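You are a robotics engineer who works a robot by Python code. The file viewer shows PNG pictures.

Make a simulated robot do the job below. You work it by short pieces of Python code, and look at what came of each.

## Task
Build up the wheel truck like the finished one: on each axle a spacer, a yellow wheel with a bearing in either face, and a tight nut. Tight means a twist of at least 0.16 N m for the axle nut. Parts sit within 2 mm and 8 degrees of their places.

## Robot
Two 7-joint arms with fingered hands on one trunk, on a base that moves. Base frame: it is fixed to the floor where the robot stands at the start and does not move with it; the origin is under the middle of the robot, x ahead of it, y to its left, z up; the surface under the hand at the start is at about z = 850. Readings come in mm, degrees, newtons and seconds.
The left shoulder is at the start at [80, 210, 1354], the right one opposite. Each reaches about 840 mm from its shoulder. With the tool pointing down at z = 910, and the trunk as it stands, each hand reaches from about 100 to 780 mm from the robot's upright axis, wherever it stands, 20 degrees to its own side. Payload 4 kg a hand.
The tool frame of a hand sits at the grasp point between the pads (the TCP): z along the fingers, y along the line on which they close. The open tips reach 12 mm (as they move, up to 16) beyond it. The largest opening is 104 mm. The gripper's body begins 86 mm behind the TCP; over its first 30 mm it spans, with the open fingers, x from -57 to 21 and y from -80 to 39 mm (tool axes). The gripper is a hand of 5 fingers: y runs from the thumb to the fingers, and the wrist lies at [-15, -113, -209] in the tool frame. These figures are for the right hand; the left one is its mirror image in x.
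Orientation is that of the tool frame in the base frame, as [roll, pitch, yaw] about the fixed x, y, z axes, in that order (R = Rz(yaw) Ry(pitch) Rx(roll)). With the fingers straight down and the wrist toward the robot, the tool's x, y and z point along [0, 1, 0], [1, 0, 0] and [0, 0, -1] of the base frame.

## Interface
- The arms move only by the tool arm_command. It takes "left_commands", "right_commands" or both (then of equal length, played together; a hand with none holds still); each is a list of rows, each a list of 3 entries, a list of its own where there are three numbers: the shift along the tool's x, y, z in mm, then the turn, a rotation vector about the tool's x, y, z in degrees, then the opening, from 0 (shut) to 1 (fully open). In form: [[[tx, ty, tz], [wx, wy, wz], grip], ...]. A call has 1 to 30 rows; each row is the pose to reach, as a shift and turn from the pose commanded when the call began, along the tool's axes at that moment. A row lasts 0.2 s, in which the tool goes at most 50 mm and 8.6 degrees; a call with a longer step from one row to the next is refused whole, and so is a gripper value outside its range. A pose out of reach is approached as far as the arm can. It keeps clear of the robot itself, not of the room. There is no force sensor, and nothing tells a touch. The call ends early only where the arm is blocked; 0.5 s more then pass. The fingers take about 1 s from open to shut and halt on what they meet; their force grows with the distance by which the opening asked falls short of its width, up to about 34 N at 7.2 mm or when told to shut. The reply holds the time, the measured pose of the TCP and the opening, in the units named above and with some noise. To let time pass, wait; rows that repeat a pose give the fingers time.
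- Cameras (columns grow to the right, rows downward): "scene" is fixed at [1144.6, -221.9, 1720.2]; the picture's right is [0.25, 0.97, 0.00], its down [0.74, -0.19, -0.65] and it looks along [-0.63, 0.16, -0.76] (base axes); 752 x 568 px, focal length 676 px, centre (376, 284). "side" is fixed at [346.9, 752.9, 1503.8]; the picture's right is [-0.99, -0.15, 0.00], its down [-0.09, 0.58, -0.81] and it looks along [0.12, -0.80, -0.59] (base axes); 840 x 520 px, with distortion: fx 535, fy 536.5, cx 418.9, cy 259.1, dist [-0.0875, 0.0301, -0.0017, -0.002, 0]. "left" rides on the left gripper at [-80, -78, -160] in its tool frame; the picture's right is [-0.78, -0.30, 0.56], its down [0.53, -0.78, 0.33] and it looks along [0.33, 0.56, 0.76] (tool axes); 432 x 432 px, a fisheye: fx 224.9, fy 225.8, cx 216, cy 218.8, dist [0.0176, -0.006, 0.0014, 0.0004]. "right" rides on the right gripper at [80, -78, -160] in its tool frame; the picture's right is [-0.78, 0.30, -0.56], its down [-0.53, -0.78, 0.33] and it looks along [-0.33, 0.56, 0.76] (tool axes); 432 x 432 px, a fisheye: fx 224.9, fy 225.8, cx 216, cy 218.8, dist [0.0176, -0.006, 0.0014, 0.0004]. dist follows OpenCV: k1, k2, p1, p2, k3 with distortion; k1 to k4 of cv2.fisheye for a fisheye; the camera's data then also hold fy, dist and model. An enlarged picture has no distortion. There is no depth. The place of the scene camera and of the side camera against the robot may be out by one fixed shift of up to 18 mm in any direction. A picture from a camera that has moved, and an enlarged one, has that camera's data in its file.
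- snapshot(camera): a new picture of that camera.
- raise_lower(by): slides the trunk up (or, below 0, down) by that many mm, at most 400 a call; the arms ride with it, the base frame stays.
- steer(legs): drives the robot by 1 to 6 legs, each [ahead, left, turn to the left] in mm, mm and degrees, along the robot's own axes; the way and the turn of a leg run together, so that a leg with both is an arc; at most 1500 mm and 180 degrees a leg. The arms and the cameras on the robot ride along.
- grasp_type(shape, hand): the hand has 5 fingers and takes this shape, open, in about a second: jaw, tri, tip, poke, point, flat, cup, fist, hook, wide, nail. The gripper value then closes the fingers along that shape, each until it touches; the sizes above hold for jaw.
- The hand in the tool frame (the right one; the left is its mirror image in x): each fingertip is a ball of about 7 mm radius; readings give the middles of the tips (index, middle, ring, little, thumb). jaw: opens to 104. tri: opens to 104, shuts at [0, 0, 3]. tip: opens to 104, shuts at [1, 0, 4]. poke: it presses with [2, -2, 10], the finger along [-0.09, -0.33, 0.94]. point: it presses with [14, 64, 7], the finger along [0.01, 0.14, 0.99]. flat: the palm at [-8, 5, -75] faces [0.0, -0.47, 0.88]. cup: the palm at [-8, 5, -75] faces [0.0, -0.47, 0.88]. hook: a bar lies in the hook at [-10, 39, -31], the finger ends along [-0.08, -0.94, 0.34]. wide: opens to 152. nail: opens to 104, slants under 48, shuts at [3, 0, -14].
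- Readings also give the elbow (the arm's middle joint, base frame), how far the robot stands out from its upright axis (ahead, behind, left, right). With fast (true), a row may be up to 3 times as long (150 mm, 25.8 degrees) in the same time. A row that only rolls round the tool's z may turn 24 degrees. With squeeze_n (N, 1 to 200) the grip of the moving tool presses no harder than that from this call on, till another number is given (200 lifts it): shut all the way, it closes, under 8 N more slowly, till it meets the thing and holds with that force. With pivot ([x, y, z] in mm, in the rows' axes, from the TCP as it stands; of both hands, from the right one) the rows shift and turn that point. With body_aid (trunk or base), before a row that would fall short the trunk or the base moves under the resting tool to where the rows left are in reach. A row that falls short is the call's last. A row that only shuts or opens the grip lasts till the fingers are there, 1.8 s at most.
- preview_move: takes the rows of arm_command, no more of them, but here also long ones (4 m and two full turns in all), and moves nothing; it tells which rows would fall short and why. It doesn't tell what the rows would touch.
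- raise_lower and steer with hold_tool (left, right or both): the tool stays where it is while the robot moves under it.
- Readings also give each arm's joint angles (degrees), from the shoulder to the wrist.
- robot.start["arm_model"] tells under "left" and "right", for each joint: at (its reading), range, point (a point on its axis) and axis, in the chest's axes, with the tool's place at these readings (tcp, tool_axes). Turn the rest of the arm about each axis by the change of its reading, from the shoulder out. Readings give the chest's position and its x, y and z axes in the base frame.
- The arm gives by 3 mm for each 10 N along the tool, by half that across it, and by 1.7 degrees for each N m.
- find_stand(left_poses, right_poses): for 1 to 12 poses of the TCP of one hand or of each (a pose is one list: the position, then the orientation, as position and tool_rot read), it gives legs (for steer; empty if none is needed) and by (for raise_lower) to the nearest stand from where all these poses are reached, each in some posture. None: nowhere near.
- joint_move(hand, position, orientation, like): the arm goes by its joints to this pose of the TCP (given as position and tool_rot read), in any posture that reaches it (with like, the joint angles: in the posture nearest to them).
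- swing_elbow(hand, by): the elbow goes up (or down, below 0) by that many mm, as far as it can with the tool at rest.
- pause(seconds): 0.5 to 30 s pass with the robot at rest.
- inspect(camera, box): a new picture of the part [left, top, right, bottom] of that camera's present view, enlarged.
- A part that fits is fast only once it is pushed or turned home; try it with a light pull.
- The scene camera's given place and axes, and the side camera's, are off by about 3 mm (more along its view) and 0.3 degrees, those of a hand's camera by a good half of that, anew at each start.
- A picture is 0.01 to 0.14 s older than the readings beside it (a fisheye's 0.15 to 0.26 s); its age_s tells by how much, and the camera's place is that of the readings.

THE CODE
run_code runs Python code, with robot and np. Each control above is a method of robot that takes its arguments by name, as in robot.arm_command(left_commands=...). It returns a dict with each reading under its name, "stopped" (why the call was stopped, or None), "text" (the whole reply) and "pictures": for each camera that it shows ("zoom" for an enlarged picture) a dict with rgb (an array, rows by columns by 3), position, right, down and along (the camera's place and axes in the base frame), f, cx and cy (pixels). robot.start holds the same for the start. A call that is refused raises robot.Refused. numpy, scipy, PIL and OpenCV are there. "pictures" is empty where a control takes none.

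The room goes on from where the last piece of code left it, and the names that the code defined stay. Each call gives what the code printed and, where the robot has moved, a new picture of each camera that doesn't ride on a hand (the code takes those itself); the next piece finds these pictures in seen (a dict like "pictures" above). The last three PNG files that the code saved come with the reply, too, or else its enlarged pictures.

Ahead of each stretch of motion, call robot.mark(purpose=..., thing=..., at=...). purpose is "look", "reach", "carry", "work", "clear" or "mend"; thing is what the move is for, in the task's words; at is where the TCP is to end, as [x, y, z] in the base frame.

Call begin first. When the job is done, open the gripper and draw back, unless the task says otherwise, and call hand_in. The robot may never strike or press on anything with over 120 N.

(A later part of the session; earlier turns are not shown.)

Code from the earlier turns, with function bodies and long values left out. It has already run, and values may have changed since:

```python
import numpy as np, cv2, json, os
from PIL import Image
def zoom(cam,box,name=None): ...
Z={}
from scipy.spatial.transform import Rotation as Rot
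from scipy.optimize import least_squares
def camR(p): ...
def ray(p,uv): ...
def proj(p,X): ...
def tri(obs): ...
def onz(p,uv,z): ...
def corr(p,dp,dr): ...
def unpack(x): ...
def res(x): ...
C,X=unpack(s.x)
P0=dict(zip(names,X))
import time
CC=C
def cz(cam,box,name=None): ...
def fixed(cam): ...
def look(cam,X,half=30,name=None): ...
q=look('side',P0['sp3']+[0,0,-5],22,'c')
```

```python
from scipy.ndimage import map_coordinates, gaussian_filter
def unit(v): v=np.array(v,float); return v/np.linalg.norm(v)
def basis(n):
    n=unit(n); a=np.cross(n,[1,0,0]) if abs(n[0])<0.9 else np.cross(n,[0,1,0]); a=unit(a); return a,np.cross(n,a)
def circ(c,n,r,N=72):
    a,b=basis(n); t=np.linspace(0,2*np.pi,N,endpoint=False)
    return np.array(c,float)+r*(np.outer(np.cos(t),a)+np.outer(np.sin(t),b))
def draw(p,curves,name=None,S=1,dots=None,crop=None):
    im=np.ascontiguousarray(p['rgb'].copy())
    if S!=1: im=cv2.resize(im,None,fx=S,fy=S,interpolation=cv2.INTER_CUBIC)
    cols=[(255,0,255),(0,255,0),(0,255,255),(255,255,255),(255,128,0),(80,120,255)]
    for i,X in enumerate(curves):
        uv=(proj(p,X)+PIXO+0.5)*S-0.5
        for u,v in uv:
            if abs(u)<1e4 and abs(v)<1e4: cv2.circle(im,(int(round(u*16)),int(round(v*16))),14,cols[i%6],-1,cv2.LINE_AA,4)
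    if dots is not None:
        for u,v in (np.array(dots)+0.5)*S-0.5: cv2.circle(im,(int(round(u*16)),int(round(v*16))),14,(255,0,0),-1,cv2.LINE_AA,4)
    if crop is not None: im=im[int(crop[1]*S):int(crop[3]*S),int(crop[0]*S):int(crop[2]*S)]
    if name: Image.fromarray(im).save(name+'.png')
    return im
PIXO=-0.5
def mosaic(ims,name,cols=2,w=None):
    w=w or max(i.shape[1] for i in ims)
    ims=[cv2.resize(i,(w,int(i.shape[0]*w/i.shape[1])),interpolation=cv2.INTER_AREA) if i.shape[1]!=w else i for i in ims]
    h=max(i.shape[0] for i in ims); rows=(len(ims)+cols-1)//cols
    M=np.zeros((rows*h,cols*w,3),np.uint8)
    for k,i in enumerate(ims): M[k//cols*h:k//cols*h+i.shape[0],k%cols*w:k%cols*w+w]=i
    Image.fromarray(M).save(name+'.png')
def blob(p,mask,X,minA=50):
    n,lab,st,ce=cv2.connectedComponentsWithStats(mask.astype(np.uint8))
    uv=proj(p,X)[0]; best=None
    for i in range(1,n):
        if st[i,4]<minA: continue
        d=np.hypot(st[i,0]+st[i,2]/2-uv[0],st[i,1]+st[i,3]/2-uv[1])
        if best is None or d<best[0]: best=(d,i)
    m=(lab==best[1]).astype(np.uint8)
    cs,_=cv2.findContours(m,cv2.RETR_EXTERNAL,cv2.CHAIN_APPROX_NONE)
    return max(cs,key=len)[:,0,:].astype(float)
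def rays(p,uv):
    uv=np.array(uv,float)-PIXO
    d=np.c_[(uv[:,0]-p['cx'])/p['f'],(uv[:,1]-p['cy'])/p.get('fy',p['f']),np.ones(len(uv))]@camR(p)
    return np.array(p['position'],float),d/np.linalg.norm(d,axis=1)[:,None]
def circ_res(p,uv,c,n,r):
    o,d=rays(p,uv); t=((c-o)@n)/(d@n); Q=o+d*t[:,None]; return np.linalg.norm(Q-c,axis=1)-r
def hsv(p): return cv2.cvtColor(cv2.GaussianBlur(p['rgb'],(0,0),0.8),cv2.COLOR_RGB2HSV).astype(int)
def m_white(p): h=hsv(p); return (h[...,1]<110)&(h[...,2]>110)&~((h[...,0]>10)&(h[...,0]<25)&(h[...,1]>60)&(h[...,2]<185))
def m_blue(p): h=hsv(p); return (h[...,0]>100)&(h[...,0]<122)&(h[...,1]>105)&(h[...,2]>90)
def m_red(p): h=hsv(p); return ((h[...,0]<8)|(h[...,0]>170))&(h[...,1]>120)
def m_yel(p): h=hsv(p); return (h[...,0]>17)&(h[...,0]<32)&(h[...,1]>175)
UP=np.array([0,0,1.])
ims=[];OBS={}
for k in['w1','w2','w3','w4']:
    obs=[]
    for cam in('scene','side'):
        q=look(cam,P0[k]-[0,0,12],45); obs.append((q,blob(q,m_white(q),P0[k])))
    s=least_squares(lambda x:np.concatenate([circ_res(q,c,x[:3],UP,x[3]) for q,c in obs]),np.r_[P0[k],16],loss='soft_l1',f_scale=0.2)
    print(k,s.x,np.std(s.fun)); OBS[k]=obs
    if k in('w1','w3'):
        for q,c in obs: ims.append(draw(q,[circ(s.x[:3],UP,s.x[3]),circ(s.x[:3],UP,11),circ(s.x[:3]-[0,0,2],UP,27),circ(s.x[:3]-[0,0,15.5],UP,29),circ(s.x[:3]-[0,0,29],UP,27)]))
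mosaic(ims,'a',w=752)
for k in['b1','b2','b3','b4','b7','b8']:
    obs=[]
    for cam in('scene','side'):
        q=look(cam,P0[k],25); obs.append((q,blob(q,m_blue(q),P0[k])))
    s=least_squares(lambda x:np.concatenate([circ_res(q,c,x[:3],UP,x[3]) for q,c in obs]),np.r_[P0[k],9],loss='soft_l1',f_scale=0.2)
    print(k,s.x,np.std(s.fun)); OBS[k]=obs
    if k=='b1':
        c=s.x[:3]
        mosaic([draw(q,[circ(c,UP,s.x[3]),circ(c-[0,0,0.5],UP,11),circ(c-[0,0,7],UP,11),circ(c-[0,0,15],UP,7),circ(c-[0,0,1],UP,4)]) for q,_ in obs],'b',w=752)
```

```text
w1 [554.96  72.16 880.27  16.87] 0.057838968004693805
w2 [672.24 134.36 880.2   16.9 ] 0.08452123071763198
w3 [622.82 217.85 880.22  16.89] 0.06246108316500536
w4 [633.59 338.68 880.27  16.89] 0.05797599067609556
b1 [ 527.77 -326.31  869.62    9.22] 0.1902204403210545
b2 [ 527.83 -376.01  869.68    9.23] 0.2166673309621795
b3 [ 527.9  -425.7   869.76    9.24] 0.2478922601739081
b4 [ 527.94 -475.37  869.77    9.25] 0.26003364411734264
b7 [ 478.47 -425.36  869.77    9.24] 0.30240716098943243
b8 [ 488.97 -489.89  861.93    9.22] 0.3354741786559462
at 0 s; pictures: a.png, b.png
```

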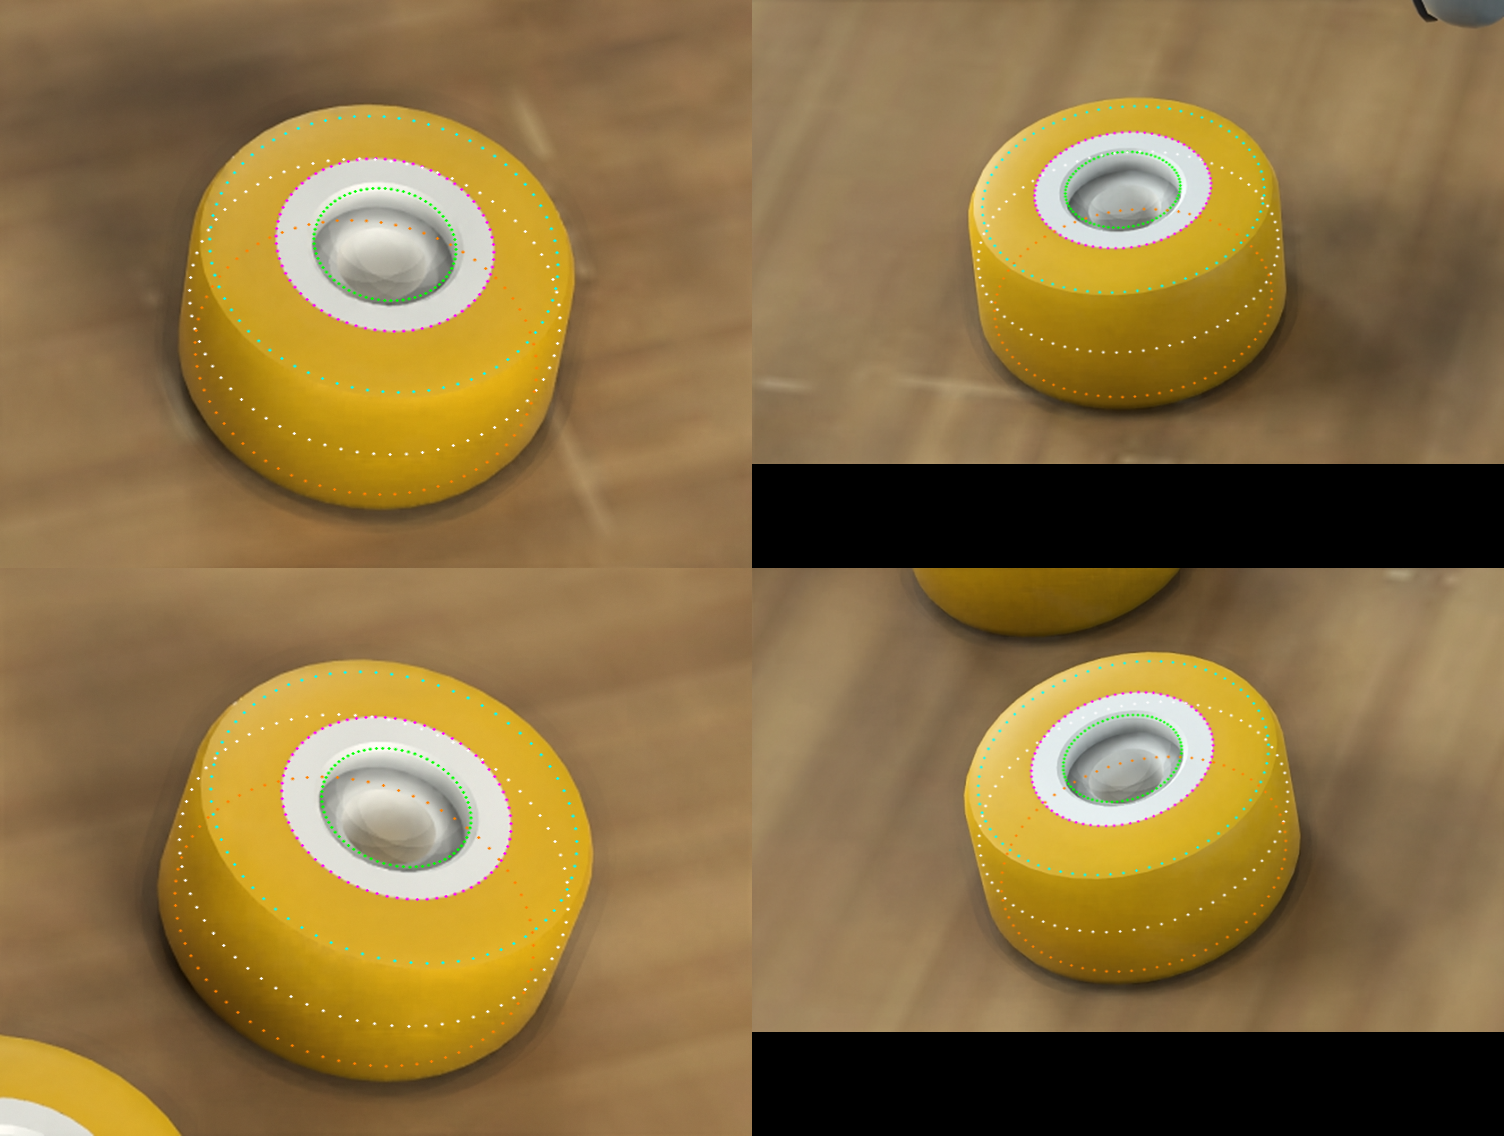

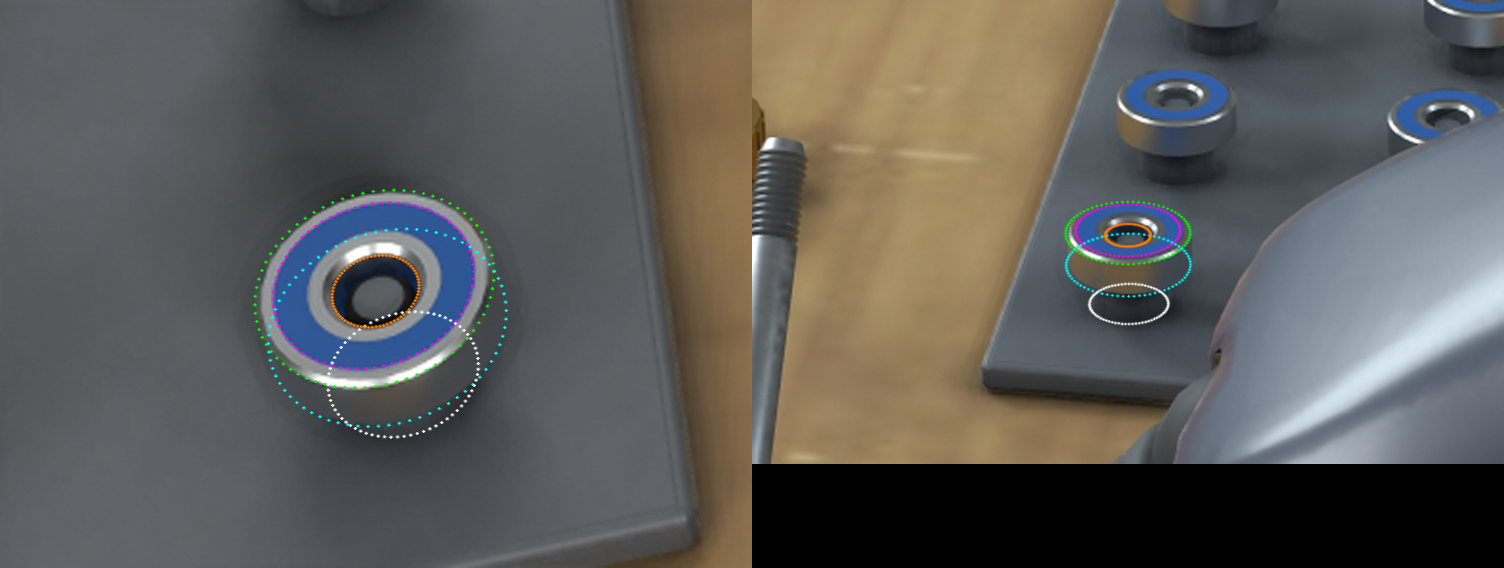

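```python
AM=robot.start['arm_model']
def rv(v): return Rot.from_rotvec(v).as_matrix()
def rod(a,t):
    K=np.array([[0,-a[2],a[1]],[a[2],0,-a[0]],[-a[1],a[0],0]]); return np.eye(3)+np.sin(t)*K+(1-np.cos(t))*K@K
MD={h:dict(at=np.array(m['at']),rng=np.array(m['range']),P=np.array(m['point']),A=np.array([unit(a) for a in m['axis']]),tcp=np.array(m['tcp']),R=np.array(m['tool_axes']).T) for h,m in AM.items()}
def fk(h,q):
    m=MD[h]; R=np.eye(3); t=np.zeros(3); Ps=[];As=[]
    for i in range(7):
        Ps.append(R@m['P'][i]+t); As.append(R@m['A'][i])
        Ri=rod(m['A'][i],np.radians(q[i]-m['at'][i])); t=t+R@(m['P'][i]-Ri@m['P'][i]); R=R@Ri
    return R@m['tcp']+t,R@m['R'],np.array(Ps),np.array(As)
def ik(h,p,R,q0,it=60,margin=3,cen=0.02):
    m=MD[h]; q=np.array(q0,float); lo,hi=m['rng'][:,0]+margin,m['rng'][:,1]-margin; mid=(lo+hi)/2
    for k in range(it):
        x,Rx,Ps,As=fk(h,q); e=np.r_[(p-x)/200,Rot.from_matrix(R@Rx.T).as_rotvec()]
        if np.linalg.norm(e)<5e-4 and k>3: break
        J=np.vstack([np.cross(As,x-Ps).T/200,As.T]); w=np.ones(7)
        for _ in range(3):
            Jw=J*w; Ji=Jw.T@np.linalg.inv(Jw@Jw.T+1e-3*np.eye(6))
            g=-cen*((q-mid)/(hi-mid))**5*10*w
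            dq=Ji@e+(np.eye(7)-Ji@Jw)@g*(k<it-15)
            dq=np.degrees(dq*w); dq*=min(1,15/max(1e-9,abs(dq).max()))
            bad=((q+dq>hi)&(q>=hi-1e-6))|((q+dq<lo)&(q<=lo+1e-6))
            if not bad.any(): break
            w[bad]=0
        q=np.clip(q+dq,lo,hi)
    x,Rx,Ps,As=fk(h,q)
    return q,np.linalg.norm(p-x)+200*np.linalg.norm(Rot.from_matrix(R@Rx.T).as_rotvec()),Ps
RD=np.array([[0,1,0],[1,0,0],[0,0,-1.]]).T
def Rz(a): return rv([0,0,np.radians(a)])
def Rx(a): return rv([np.radians(a),0,0])
def Ry(a): return rv([0,np.radians(a),0])
def down(yaw): return Rz(yaw)@RD
AXD={'L':unit([0,1,1]),'R':unit([0,-1,1])}
def onaxle(side,yaw): return Rx(-45 if side=='L' else 45)@down(yaw)
def rng_scan(h,ch,p,Rf,step=10):
    out={}
    q0,e,_=ik(h,p-ch,Rf(0),MD[h]['at'],it=150)
    best=(e,0,q0)
    if e>1:
        for a in(30,-30,60,-60,90,-90):
            q,e,_=ik(h,p-ch,Rf(a),MD[h]['at'],it=150)
            if e<1: best=(e,a,q);break
    if best[0]>1: return None
    lim=[]
    for sg in(-1,1):
        q=best[2];a=best[1]
        while abs(a)<270:
            q2,e,Ps=ik(h,p-ch,Rf(a+sg*step),q)
            if e>1 or abs(q2-q).max()>45 or Ps[3][2]+ch[2]<950: break
            q=q2;a+=sg*step
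        lim.append(a)
    return lim
print(onaxle('L',0)[:,2],onaxle('R',0)[:,2])
t=time.time()
for ch in([0,-112,1354],[80,-112,1354],[80,-112,1280],[140,-112,1354],[140,-112,1280]):
    ch=np.array(ch,float); print('chest',ch)
    for h,sd,ks in(('left','L',['tipLnear','tipLfar']),('right','R',['tipRnear','tipRfar'])):
        print('  ',h,[(k,rng_scan(h,ch,P0[k],lambda a:onaxle(sd,a))) for k in ks])
    print('   left',[(k,rng_scan('left',ch,P0[k],down)) for k in['sp3','sp4','w3','w4','b1','b5','b2','b6','n1','n2']])
    print('   right',[(k,rng_scan('right',ch,P0[k],down)) for k in['sp1','sp2','w1','w2','w3','b4','b8','n3','n4']])
print(time.time()-t)
```

```text
[ 0.   -0.71 -0.71] [ 0.    0.71 -0.71]
chest [   0. -112. 1354.]
   left [('tipLnear', [-90, 140]), ('tipLfar', [-40, 90])]
   right [('tipRnear', [-150, 90]), ('tipRfar', [-90, 40])]
   left [('sp3', [-70, 130]), ('sp4', [-120, 190]), ('w3', [-50, 90]), ('w4', [-10, 70]), ('b1', [-70, 0]), ('b5', [-90, 10]), ('b2', None), ('b6', [-70, -10]), ('n1', None), ('n2', None)]
   right [('sp1', [0, 80]), ('sp2', None), ('w1', [0, 70]), ('w2', None), ('w3', None), ('b4', [-130, 80]), ('b8', [-160, 100]), ('n3', [-40, 10]), ('n4', [-70, 20])]
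chest [  80. -112. 1354.]
   left [('tipLnear', [-160, 150]), ('tipLfar', [-80, 130])]
   right [('tipRnear', [-200, 160]), ('tipRfar', [-130, 80])]
   left [('sp3', [-120, 190]), ('sp4', [-160, 220]), ('w3', [-90, 130]), ('w4', [-50, 110]), ('b1', [-100, 20]), ('b5', [-120, 30]), ('b2', [-90, 0]), ('b6', [-110, 10]), ('n1', None), ('n2', None)]
   right [('sp1', [-20, 120]), ('sp2', [20, 70]), ('w1', [-30, 100]), ('w2', None), ('w3', None), ('b4', [-200, 150]), ('b8', [-210, 160]), ('n3', [-90, 60]), ('n4', [-110, 50])]
chest [  80. -112. 1280.]
   left [('tipLnear', [-180, 170]), ('tipLfar', [-100, 140])]
   right [('tipRnear', [-200, 180]), ('tipRfar', [-140, 100])]
   left [('sp3', [-160, 210]), ('sp4', [-170, 130]), ('w3', [-110, 150]), ('w4', [-60, 130]), ('b1', [-120, 40]), ('b5', [-140, 50]), ('b2', [-110, 20]), ('b6', [-120, 30]), ('n1', None), ('n2', [-70, -10])]
   right [('sp1', [-40, 130]), ('sp2', [0, 90]), ('w1', [-50, 120]), ('w2', None), ('w3', None), ('b4', [-210, 170]), ('b8', [-220, 170]), ('n3', [-100, 70]), ('n4', [-120, 70])]
chest [ 140. -112. 1354.]
   left [('tipLnear', [-180, 140]), ('tipLfar', [-130, 180])]
   right [('tipRnear', [-90, 180]), ('tipRfar', [-180, 130])]
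   left [('sp3', [-160, 220]), ('sp4', [-180, 160]), ('w3', [-140, 180]), ('w4', [-70, 150]), ('b1', [-130, 40]), ('b5', [-150, 50]), ('b2', [-110, 10]), ('b6', [-130, 20]), ('n1', [-40, -10]), ('n2', [-70, -10])]
   right [('sp1', [-30, 140]), ('sp2', [0, 100]), ('w1', [-50, 130]), ('w2', [20, 50]), ('w3', None), ('b4', [-220, 170]), ('b8', [-160, 180]), ('n3', [-120, 90]), ('n4', [-140, 80])]
chest [ 140. -112. 1280.]
   left [('tipLnear', [-200, 160]), ('tipLfar', [-170, 170])]
   right [('tipRnear', [-220, 200]), ('tipRfar', [-180, 170])]
   left [('sp3', [-170, 130]), ('sp4', [-180, 250]), ('w3', [-170, 200]), ('w4', [-90, 170]), ('b1', [-150, 50]), ('b5', [-170, 60]), ('b2', [-130, 30]), ('b6', [-140, 40]), ('n1', [-70, 20]), ('n2', [-90, 10])]
   right [('sp1', [-50, 150]), ('sp2', [-20, 120]), ('w1', [-60, 150]), ('w2', [0, 80]), ('w3', [30, 60]), ('b4', [-230, 180]), ('b8', [-240, 190]), ('n3', [-140, 110]), ('n4', [-160, 100])]
45.11361503601074
at 0 s; pictures: none, as the robot has not moved
```

```python
sc=fixed('scene'); sd=fixed('side')
print('edge',onz(sc,(0,352),850),onz(sc,(653,224),850),onz(sc,(330,288),850))
print('base',onz(sd,(500,520),250),onz(sd,(503,470),250),onz(sd,(560,424),250),onz(sd,(630,432),250))
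a=zoom('left',[230,170,432,400]); b=zoom('right',[0,260,220,432]); c=cz('side',[400,230,660,520])
mosaic([a['rgb'],b['rgb']],'a',w=640); Image.fromarray(c['rgb']).save('b.png')
def pose6(p,R): return list(map(float,p))+list(map(float,Rot.from_matrix(R).as_euler('xyz',degrees=True)))
r=robot.find_stand(left_poses=[pose6(P0['n1'],down(-30)),pose6(P0['n2'],down(-40)),pose6(P0['b2'],down(-40)),pose6(P0['w4'],down(0)),pose6(P0['tipLfar'],onaxle('L',-100)),pose6(P0['tipLfar'],onaxle('L',100))],
  right_poses=[pose6(P0['w2'],down(40)),pose6(P0['sp2'],down(40)),pose6(P0['n4'],down(0)),pose6(P0['tipRfar'],onaxle('R',-100)),pose6(P0['tipRfar'],onaxle('R',100))])
print(r['text'])
```

```text
edge [ 407.78 -641.93  850.  ] [409.57 479.17 850.  ] [ 410.08 -120.67  850.  ]
base [242.14  74.82 250.  ] [240.25 -62.59 250.  ] [  86.05 -230.76  250.  ] [-108.4  -229.56  250.  ]
legs: None
by: None
at 0 s; pictures: scene, side, a.png, b.png
```

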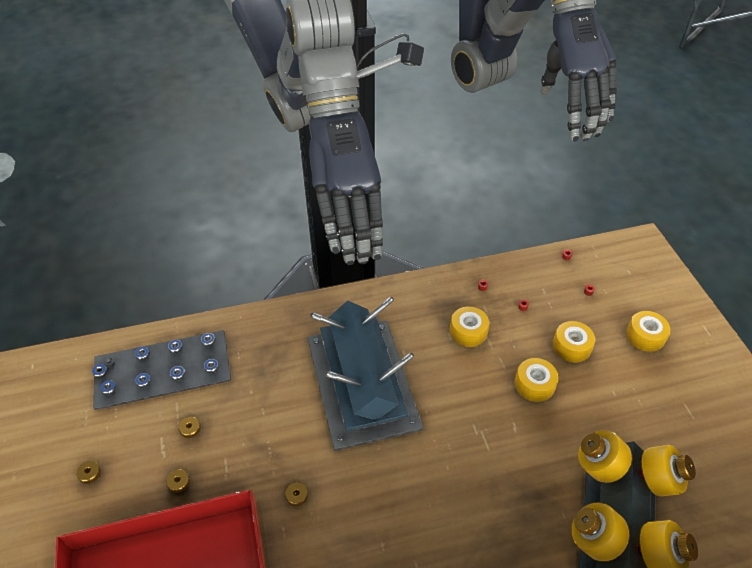

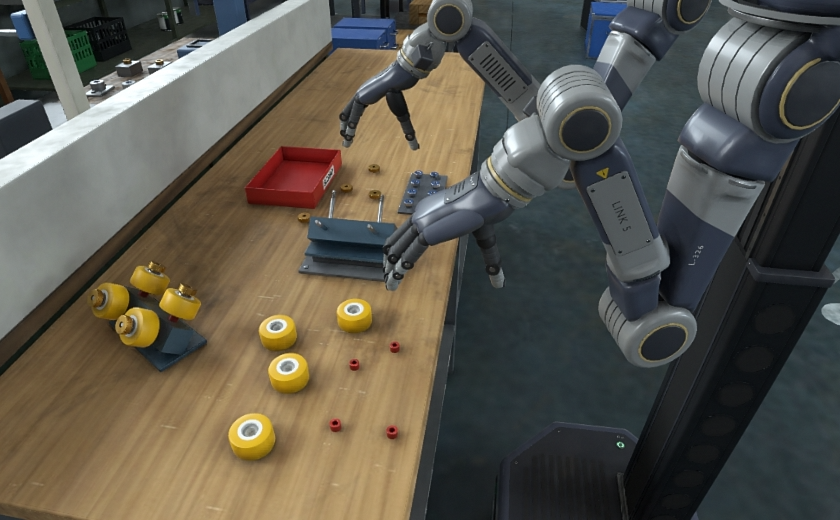

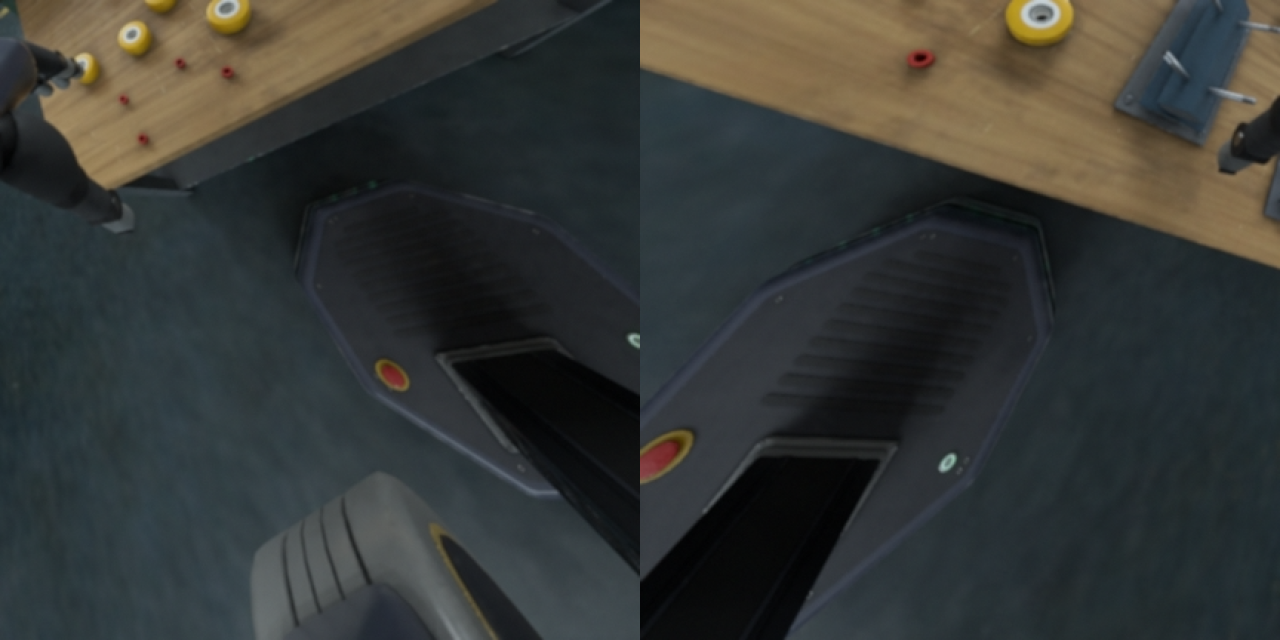

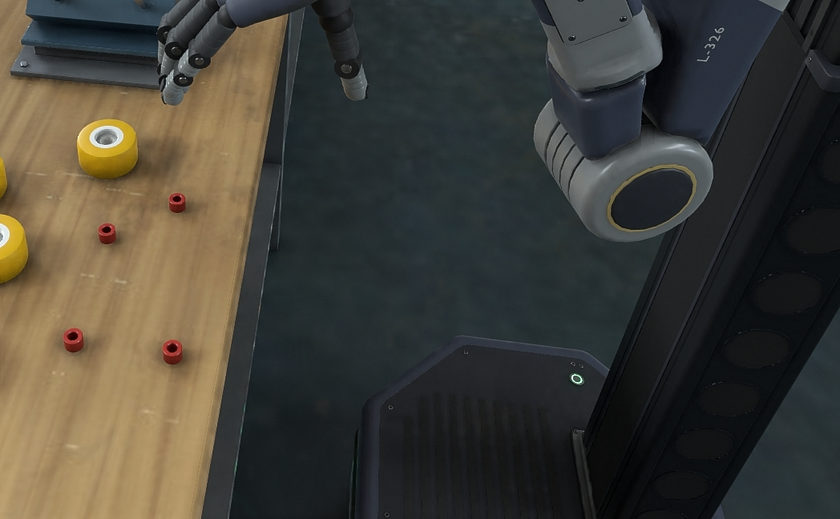

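```python
from scipy.spatial import ConvexHull
# model: dict(hull=[(r,h)..], rings=[(r,h,mode)], lines=[(r,h0,h1)]) ; h along n from the reference point
def feats(p,c,n,M,N=180):
    """edge points of a turned part seen from p: rows (r,h,angle), image normals"""
    a,b=basis(n); o=np.array(p['position']); out=[]; t=np.linspace(0,2*np.pi,N,endpoint=False)
    E=np.outer(np.cos(t),a)+np.outer(np.sin(t),b); T=np.cross(n,E)
    def add(X,Tn,Out,kind):
        uv=proj(p,X); d=proj(p,X+0.05*Tn)-uv; nn=np.c_[d[:,1],-d[:,0]]; nn/=np.linalg.norm(nn,axis=1)[:,None]+1e-12
        sg=np.sign(np.sum(nn*(proj(p,X+0.05*Out)-uv),1)); nn*=sg[:,None]
        for x,m in zip(X,nn): out.append((x,m,kind))
    H=M.get('hull',[])
    for i,(r,h) in enumerate(H):
        X=c+r*E+h*n; V=o-X
        def vis(j0,j1):
            if j0<0: return (V@-n)>0
            if j1>=len(H): return (V@n)>0
            dr,dh=H[j1][0]-H[j0][0],H[j1][1]-H[j0][1]
            return np.sum(V*(dh*E-dr*n),1)>0
        m=vis(i-1,i)!=vis(i,i+1)
        if i in M.get('skip',[]): m[:]=False
        m[1::2]=False
        if m.any(): add(X[m],T[m],E[m],'sil')
        if i+1<len(H) and H[i+1][1]-h>2.5:
            r2,h2=H[i+1]; s=np.sum(V*((h2-h)*E-(r2-r)*n),1); 
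            for j in np.where(np.sign(s)!=np.sign(np.roll(s,-1)))[0]:
                w=s[j]/(s[j]-s[(j+1)%N]); e=unit(E[j]*(1-w)+E[(j+1)%N]*w)
                k=int(np.clip((h2-h)*np.pi/ (r*0.25+1.5)/1.5,4,40)); u=np.linspace(0.08,0.92,k)
                XX=c+np.outer(r+(r2-r)*u,e)+np.outer(h+(h2-h)*u,n)
                add(XX,np.tile(unit((r2-r)*e+(h2-h)*n),(k,1)),np.tile(e,(k,1)),'sil')
    for r,h,mode in M.get('rings',[]):
        X=c+r*E+h*n; V=o-X; m=np.ones(N,bool); m[1::2]=False
        if mode in('up','upnear','upfar'): m&=(V@n)>0.12*np.linalg.norm(V,axis=1)
        if mode=='down': m&=(V@n)<-0.12*np.linalg.norm(V,axis=1)
        if mode in('near','upnear'): m&=np.sum(V*E,1)>0
        if mode=='upfar': m&=np.sum(V*E,1)<0
        if m.any(): add(X[m],T[m],E[m],'ring')
    return np.array([f[0] for f in out]),np.array([f[1] for f in out]),np.array([f[2] for f in out])
def prep(p):
    if '_lab' not in p:
        sg=max(0.8,0.12*p['f']/{752:676,840:535,432:225}.get(p['rgb'].shape[1],676))
        lab=cv2.cvtColor(p['rgb'],cv2.COLOR_RGB2LAB).astype(np.float32); lab[...,1:]*=2
        p['_lab']=cv2.GaussianBlur(lab,(0,0),sg)
    return p['_lab']
def search(p,X,nn,wmm,kind=None,inside=None):
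    lab=prep(p); uv=proj(p,X)+PIXO; sc_=p['f']/np.mean((X-p['position'])@camR(p)[2]); w=max(2.5,wmm*sc_)
    s=np.arange(-np.ceil(w)-1,np.ceil(w)+1.01,0.5); Q=uv[:,None,:]+s[None,:,None]*nn[:,None,:]
    V=np.stack([map_coordinates(lab[...,k],[Q[...,1],Q[...,0]],order=1,mode='nearest') for k in range(3)],-1)
    G=np.linalg.norm(V[:,4:]-V[:,:-4],axis=-1); ss=s[2:-2]
    j=np.argmax(G*np.exp(-0.5*(ss/w)**2),1); ii=np.arange(len(j))
    for _ in range(3):
        j=np.clip(j,1,len(ss)-2); j=j+(G[ii,j+1]>G[ii,j])*1-((G[ii,j-1]>G[ii,j])&~(G[ii,j+1]>G[ii,j]))*1
    ok=(j>0)&(j<len(ss)-1); j=np.clip(j,1,len(ss)-2)
    g0,g1,g2=G[ii,j-1],G[ii,j],G[ii,j+1]; off=ss[j]+0.5*np.clip(0.5*(g0-g2)/np.minimum(g0-2*g1+g2,-1e-6),-1,1)
    F=uv+off[:,None]*nn; Hh,Ww=lab.shape[:2]
    ok&=(g1>3)&(F[:,0]>2)&(F[:,1]>2)&(F[:,0]<Ww-3)&(F[:,1]<Hh-3)
    if inside is not None:
        mk=inside(p); I=np.round(F-nn*max(2,0.5*sc_)).astype(int); I[:,0]=I[:,0].clip(0,Ww-1); I[:,1]=I[:,1].clip(0,Hh-1)
        ok&=mk[I[:,1],I[:,0]]|(kind!='sil')
    if '_occ' in p:
        I=np.round(F).astype(int); I[:,0]=I[:,0].clip(0,Ww-1); I[:,1]=I[:,1].clip(0,Hh-1); ok&=~p['_occ'][I[:,1],I[:,0]]
    return F,ok,sc_
def fitpart(ps,M,c,n,ws=(2,1.2,0.7,0.5),tilt=None,prior=None,name=None,verbose=True,w=None):
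    """tilt: None = axis fixed, else prior sigma in degrees"""
    c=np.array(c,float); n=unit(n); n0=n.copy(); c0=c.copy()
    for wm in ws:
        D=[]
        for p in ps:
            X,nn,kind=feats(p,c,n,M); F,ok,s_=search(p,X,nn,wm,kind,M.get('inside')); D.append((p,X[ok]-c,nn[ok],F[ok],s_))
        a,b=basis(n)
        def f(x):
            R=rv(np.radians(x[3]*a+x[4]*b))
            r=[np.sum((proj(p,c+x[:3]+X@R.T)+PIXO-F)*nn,1)/s_ for p,X,nn,F,s_ in D if len(X)]
            return np.concatenate(r+[np.zeros(0)])
        def g(x):
            r=f(x); sc0=max(0.08,wm*0.2); r=np.sign(r)*np.sqrt(np.log1p((r/sc0)**2))*0.3
            R=rv(np.radians(x[3]*a+x[4]*b))
            pr=(c+x[:3]-c0)/20 if prior is None else prior(c+x[:3])
            return np.r_[r,np.degrees(R@n-n0)/(tilt or 1e-3),pr]
        s=least_squares(g,np.zeros(5),diff_step=None,x_scale=[1,1,1,2,2])
        rr=f(s.x); c=c+s.x[:3]; n=rv(np.radians(s.x[3]*a+s.x[4]*b))@n
    try: sg=np.sqrt(np.diag(np.linalg.inv(s.jac.T@s.jac)))
    except Exception: sg=np.zeros(5)
    if verbose: print('fit',c,np.round(n,3).tolist(),'n',[len(d[1]) for d in D],'med %.3f'%np.median(abs(rr)),'sig',sg)
    ims=[draw(p,[feats(p,c,n,M)[0]],dots=F[::2]) for p,X,nn,F,s_ in D]
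    if name: mosaic(ims,name,cols=min(len(ims),2) if len(ims)!=3 else 3,w=w or (752 if len(ims)<3 else 600))
    fitpart.D=D; fitpart.ims=ims; fitpart.c=c
    return c,n
def fitdims(ps,mk,d0,c,n,ws=(1.5,0.8,0.5,0.4)):
    d=np.array(d0,float); c=np.array(c,float)
    for wm in ws:
        D=[]
        for p in ps:
            X,nn,kind=feats(p,c,n,mk(d)); F,ok,s_=search(p,X,nn,wm,kind,mk(d).get('inside')); D.append((p,F[ok],nn[ok],s_))
        from scipy.spatial import cKDTree
        def f(x):
            r=[]
            for p,F,nn,s_ in D:
                X,n2,_=feats(p,x[:3],n,mk(x[3:])); uv=proj(p,X)+PIXO
                j=cKDTree(np.c_[uv,n2*20]).query(np.c_[F,nn*20])[1]; r.append(np.sum((uv[j]-F)*n2[j],1)/s_)
            return np.concatenate(r+[(x[3:]-d0)*0.1])
        s=least_squares(f,np.r_[c,d],loss='cauchy',f_scale=0.1,max_nfev=15); c,d=s.x[:3],s.x[3:]
    print(c,d,'med %.3f'%np.median(abs(s.fun)))
    return c,d,[draw(p,[feats(p,c,n,mk(d))[0]],dots=F[::2]) for p,F,nn,s_ in D]
mk_sp=lambda d:dict(hull=[(d[0]-.5,-d[1]),(d[0],-d[1]+.5),(d[0],-.5),(d[0]-.5,0)],rings=[(d[2],-0.8,'up')],inside=m_red)
mk_nut=lambda d:dict(hull=[(d[0]-.5,-d[1]),(d[0],-d[1]+.5),(d[0],-.5),(d[0]-.5,0)],rings=[(d[2],0,'up'),(d[0]-.3,-0.3,'upnear')])
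mk_wh=lambda d:dict(hull=[(d[1],-d[2]+d[3]),(d[0],-d[2]+d[3]+d[4]),(d[0],-d[3]-d[4]),(d[1],-d[3]),(17,0)],rings=[(d[5],0,'up')],inside=m_yel)
V={}
for k in['sp1','sp2','sp3','sp4','n1','n2','n3','n4']: V[k]=[look(cam,P0[k]-[0,0,5],25) for cam in('scene','side')]
ims=[]
c,d,i=fitdims(V['sp3'],mk_sp,[7.5,12,4.2],P0['sp3'],UP); ims+=i
c,d,i=fitdims(V['n3'],mk_nut,[15,10,4.6],P0['n3'],UP); ims+=i
mosaic(ims,'a',w=752)
c,d,i=fitdims([q for q,_ in OBS['w3']],mk_wh,[30,29,31,2,3,16.9],P0['w3'],UP); mosaic(i,'b',w=752)
```

```text
[527.26 293.64 860.35] [ 7.92 11.99  4.19] med 0.021
[ 694.71 -388.48  862.24] [14.59  9.52  4.31] med 0.084
[622.81 217.86 880.22] [29.86 28.7  31.73  1.26  2.71 16.92] med 0.022
at 0 s; pictures: a.png, b.png
```

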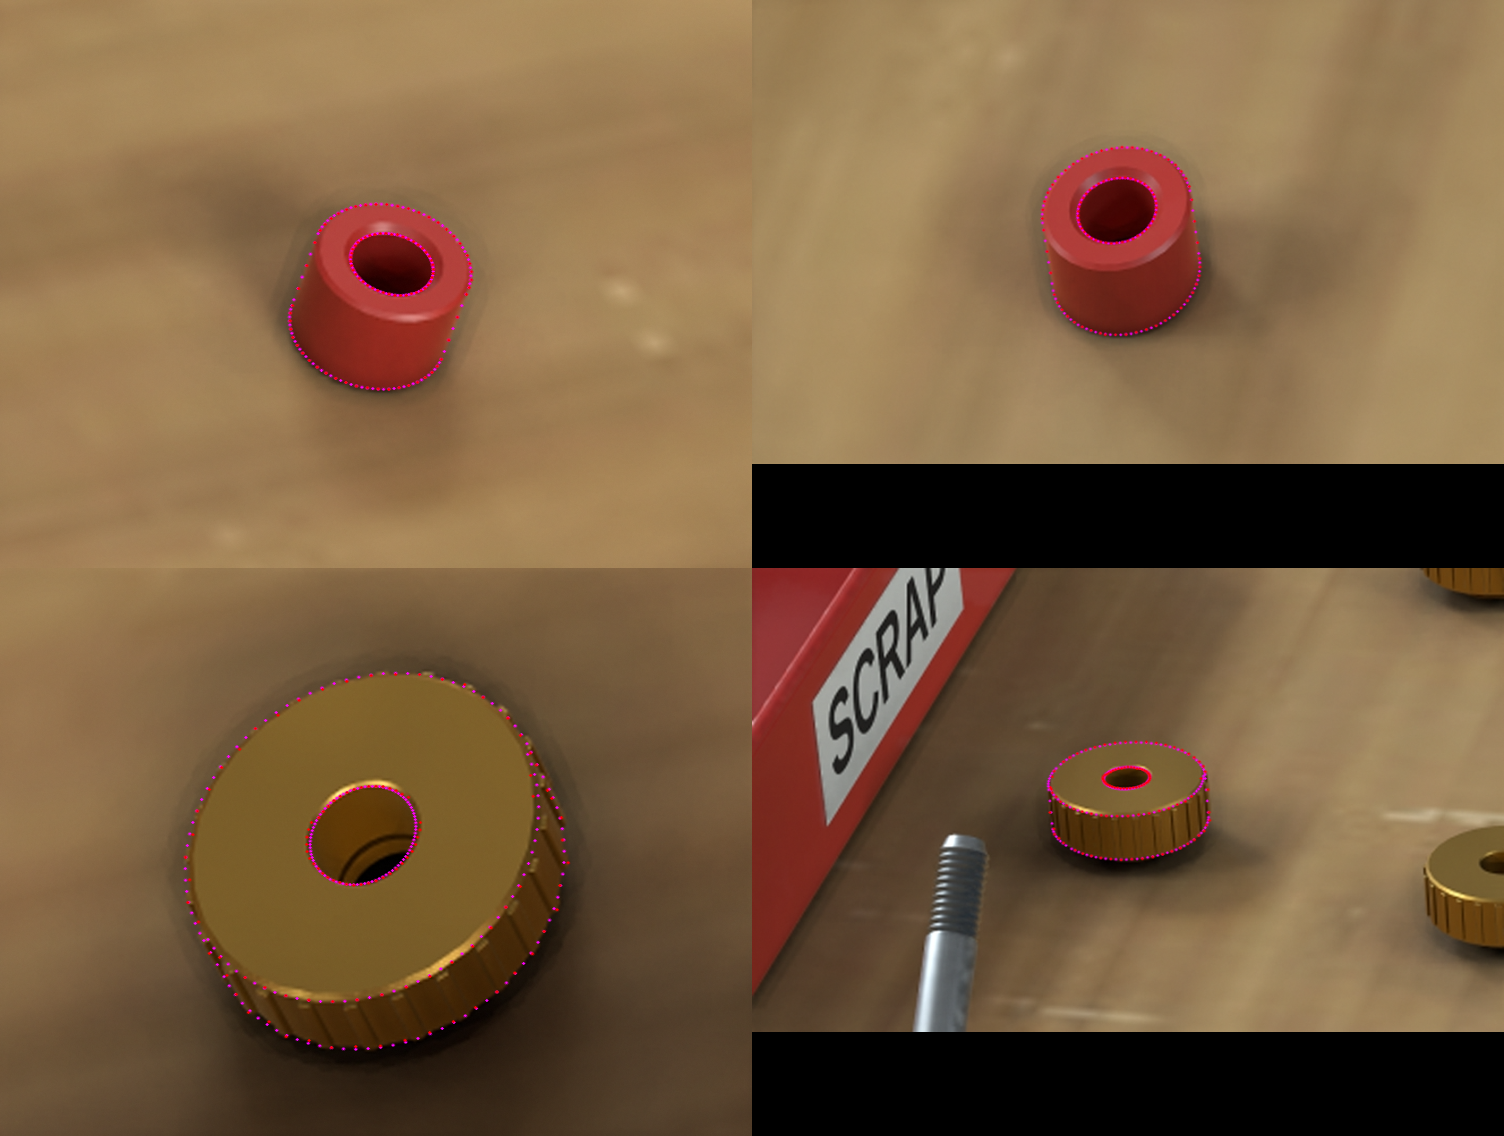

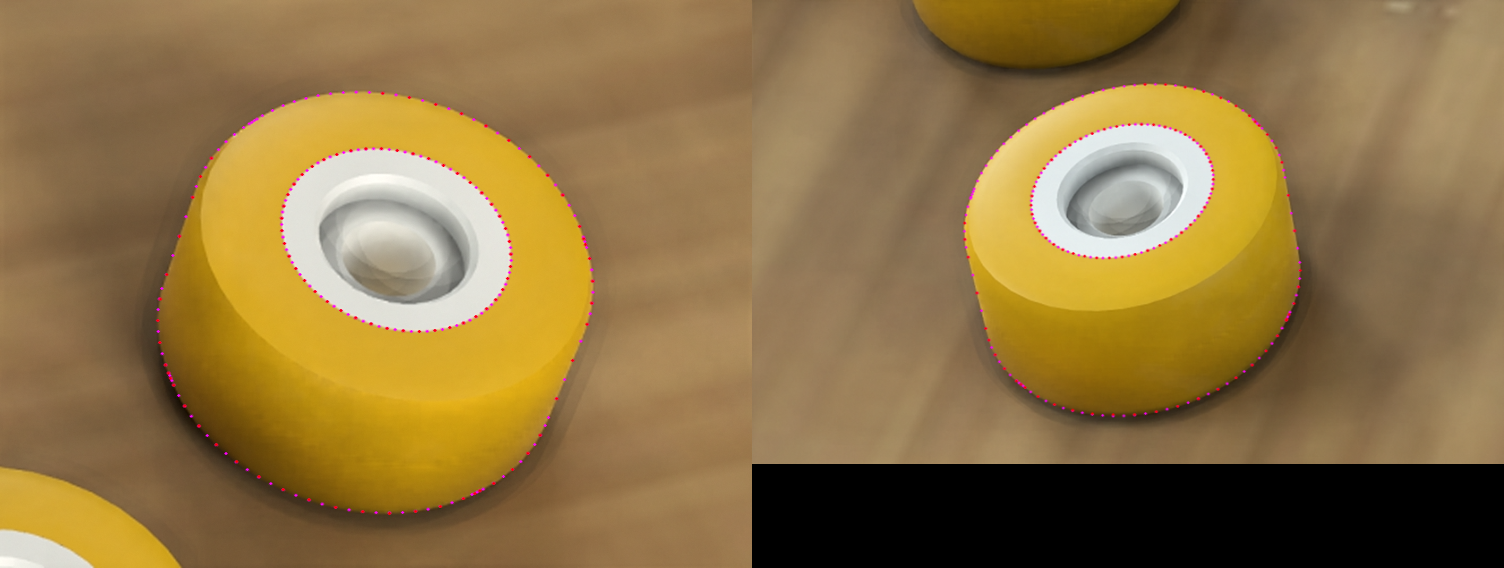

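```python
M_sp=mk_sp([7.97,12,4.2]); M_nut=mk_nut([14.65,9.55,4.33]); M_wh=mk_wh([30,28.85,32,1.27,2.72,17])
M_ax=dict(hull=[(4,-56),(4,-17),(3.8,-16.9),(3.8,-2),(2.9,0)],rings=[(2.9,0,'up')],skip=[0,1,2])
M_be=dict(hull=[(10.5,-7),(11,-6.5),(11,-.5),(10.5,0)],rings=[(9.28,0,'up'),(6.05,0,'up')])
AX={};ims=[]
for k,sdn in(('tipLnear','L'),('tipLfar','L'),('tipRnear','R'),('tipRfar','R')):
    V[k]=[look(cam,P0[k]-AXD[sdn]*22,36) for cam in('scene','side')]
    c,n=fitpart(V[k],M_ax,P0[k],AXD[sdn],tilt=2); AX[k]=(c,n); ims+=fitpart.ims
mosaic(ims[:4],'a',w=752); mosaic(ims[4:],'b',w=752)
for k in['b1','b2','b3','b4','b5','b6','b7','b8']: V[k]=[look(cam,P0[k]-[0,0,3],22) for cam in('scene','side')]
mk_be=lambda d:dict(hull=[(d[0]-.5,-d[1]),(d[0],-d[1]+.5),(d[0],-.5),(d[0]-.5,0)],rings=[(d[2],0,'up'),(d[3],0,'up')])
c,d,i=fitdims(V['b2'],mk_be,[11,7,9.25,6],[527.83,-376.01,869.68],UP,ws=(0.6,0.4,0.3)); mosaic(i,'c',w=752)
rs=[robot.snapshot(camera='right') for _ in range(5)]
print(rs[0]['text'])
for r in rs: print(r.get('right_position'),r.get('right_tool_rot'),r['pictures']['right']['position'],r['pictures']['right']['along'].tolist())
```

```text
fit [552.51 -54.11 970.65] [-0.015, 0.717, 0.697] n [221, 203] med 0.038 sig [0.04 0.04 0.05 0.46 0.49]
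fit [652.14 -54.23 970.68] [0.003, 0.705, 0.709] n [218, 217] med 0.054 sig [0.04 0.04 0.05 0.23 0.22]
fit [ 552.57 -170.96  970.64] [0.002, -0.706, 0.708] n [218, 124] med 0.050 sig [0.07 0.04 0.08 0.13 0.15]
fit [ 652.01 -171.06  970.57] [-0.003, -0.71, 0.704] n [223, 120] med 0.045 sig [0.06 0.04 0.07 0.12 0.15]
[ 527.76 -376.    869.51] [10.54  6.9   9.31  6.13] med 0.061
taken
None None [ 456.8  -14.5 1277.1] [0.554, -0.3342, -0.7625]
None None [ 456.8  -14.5 1277.1] [0.554, -0.3342, -0.7625]
None None [ 456.8  -14.5 1277.1] [0.554, -0.3342, -0.7625]
None None [ 456.8  -14.5 1277.1] [0.554, -0.3342, -0.7625]
None None [ 456.8  -14.5 1277.1] [0.554, -0.3342, -0.7625]
at 0 s; pictures: a.png, b.png, c.png
```

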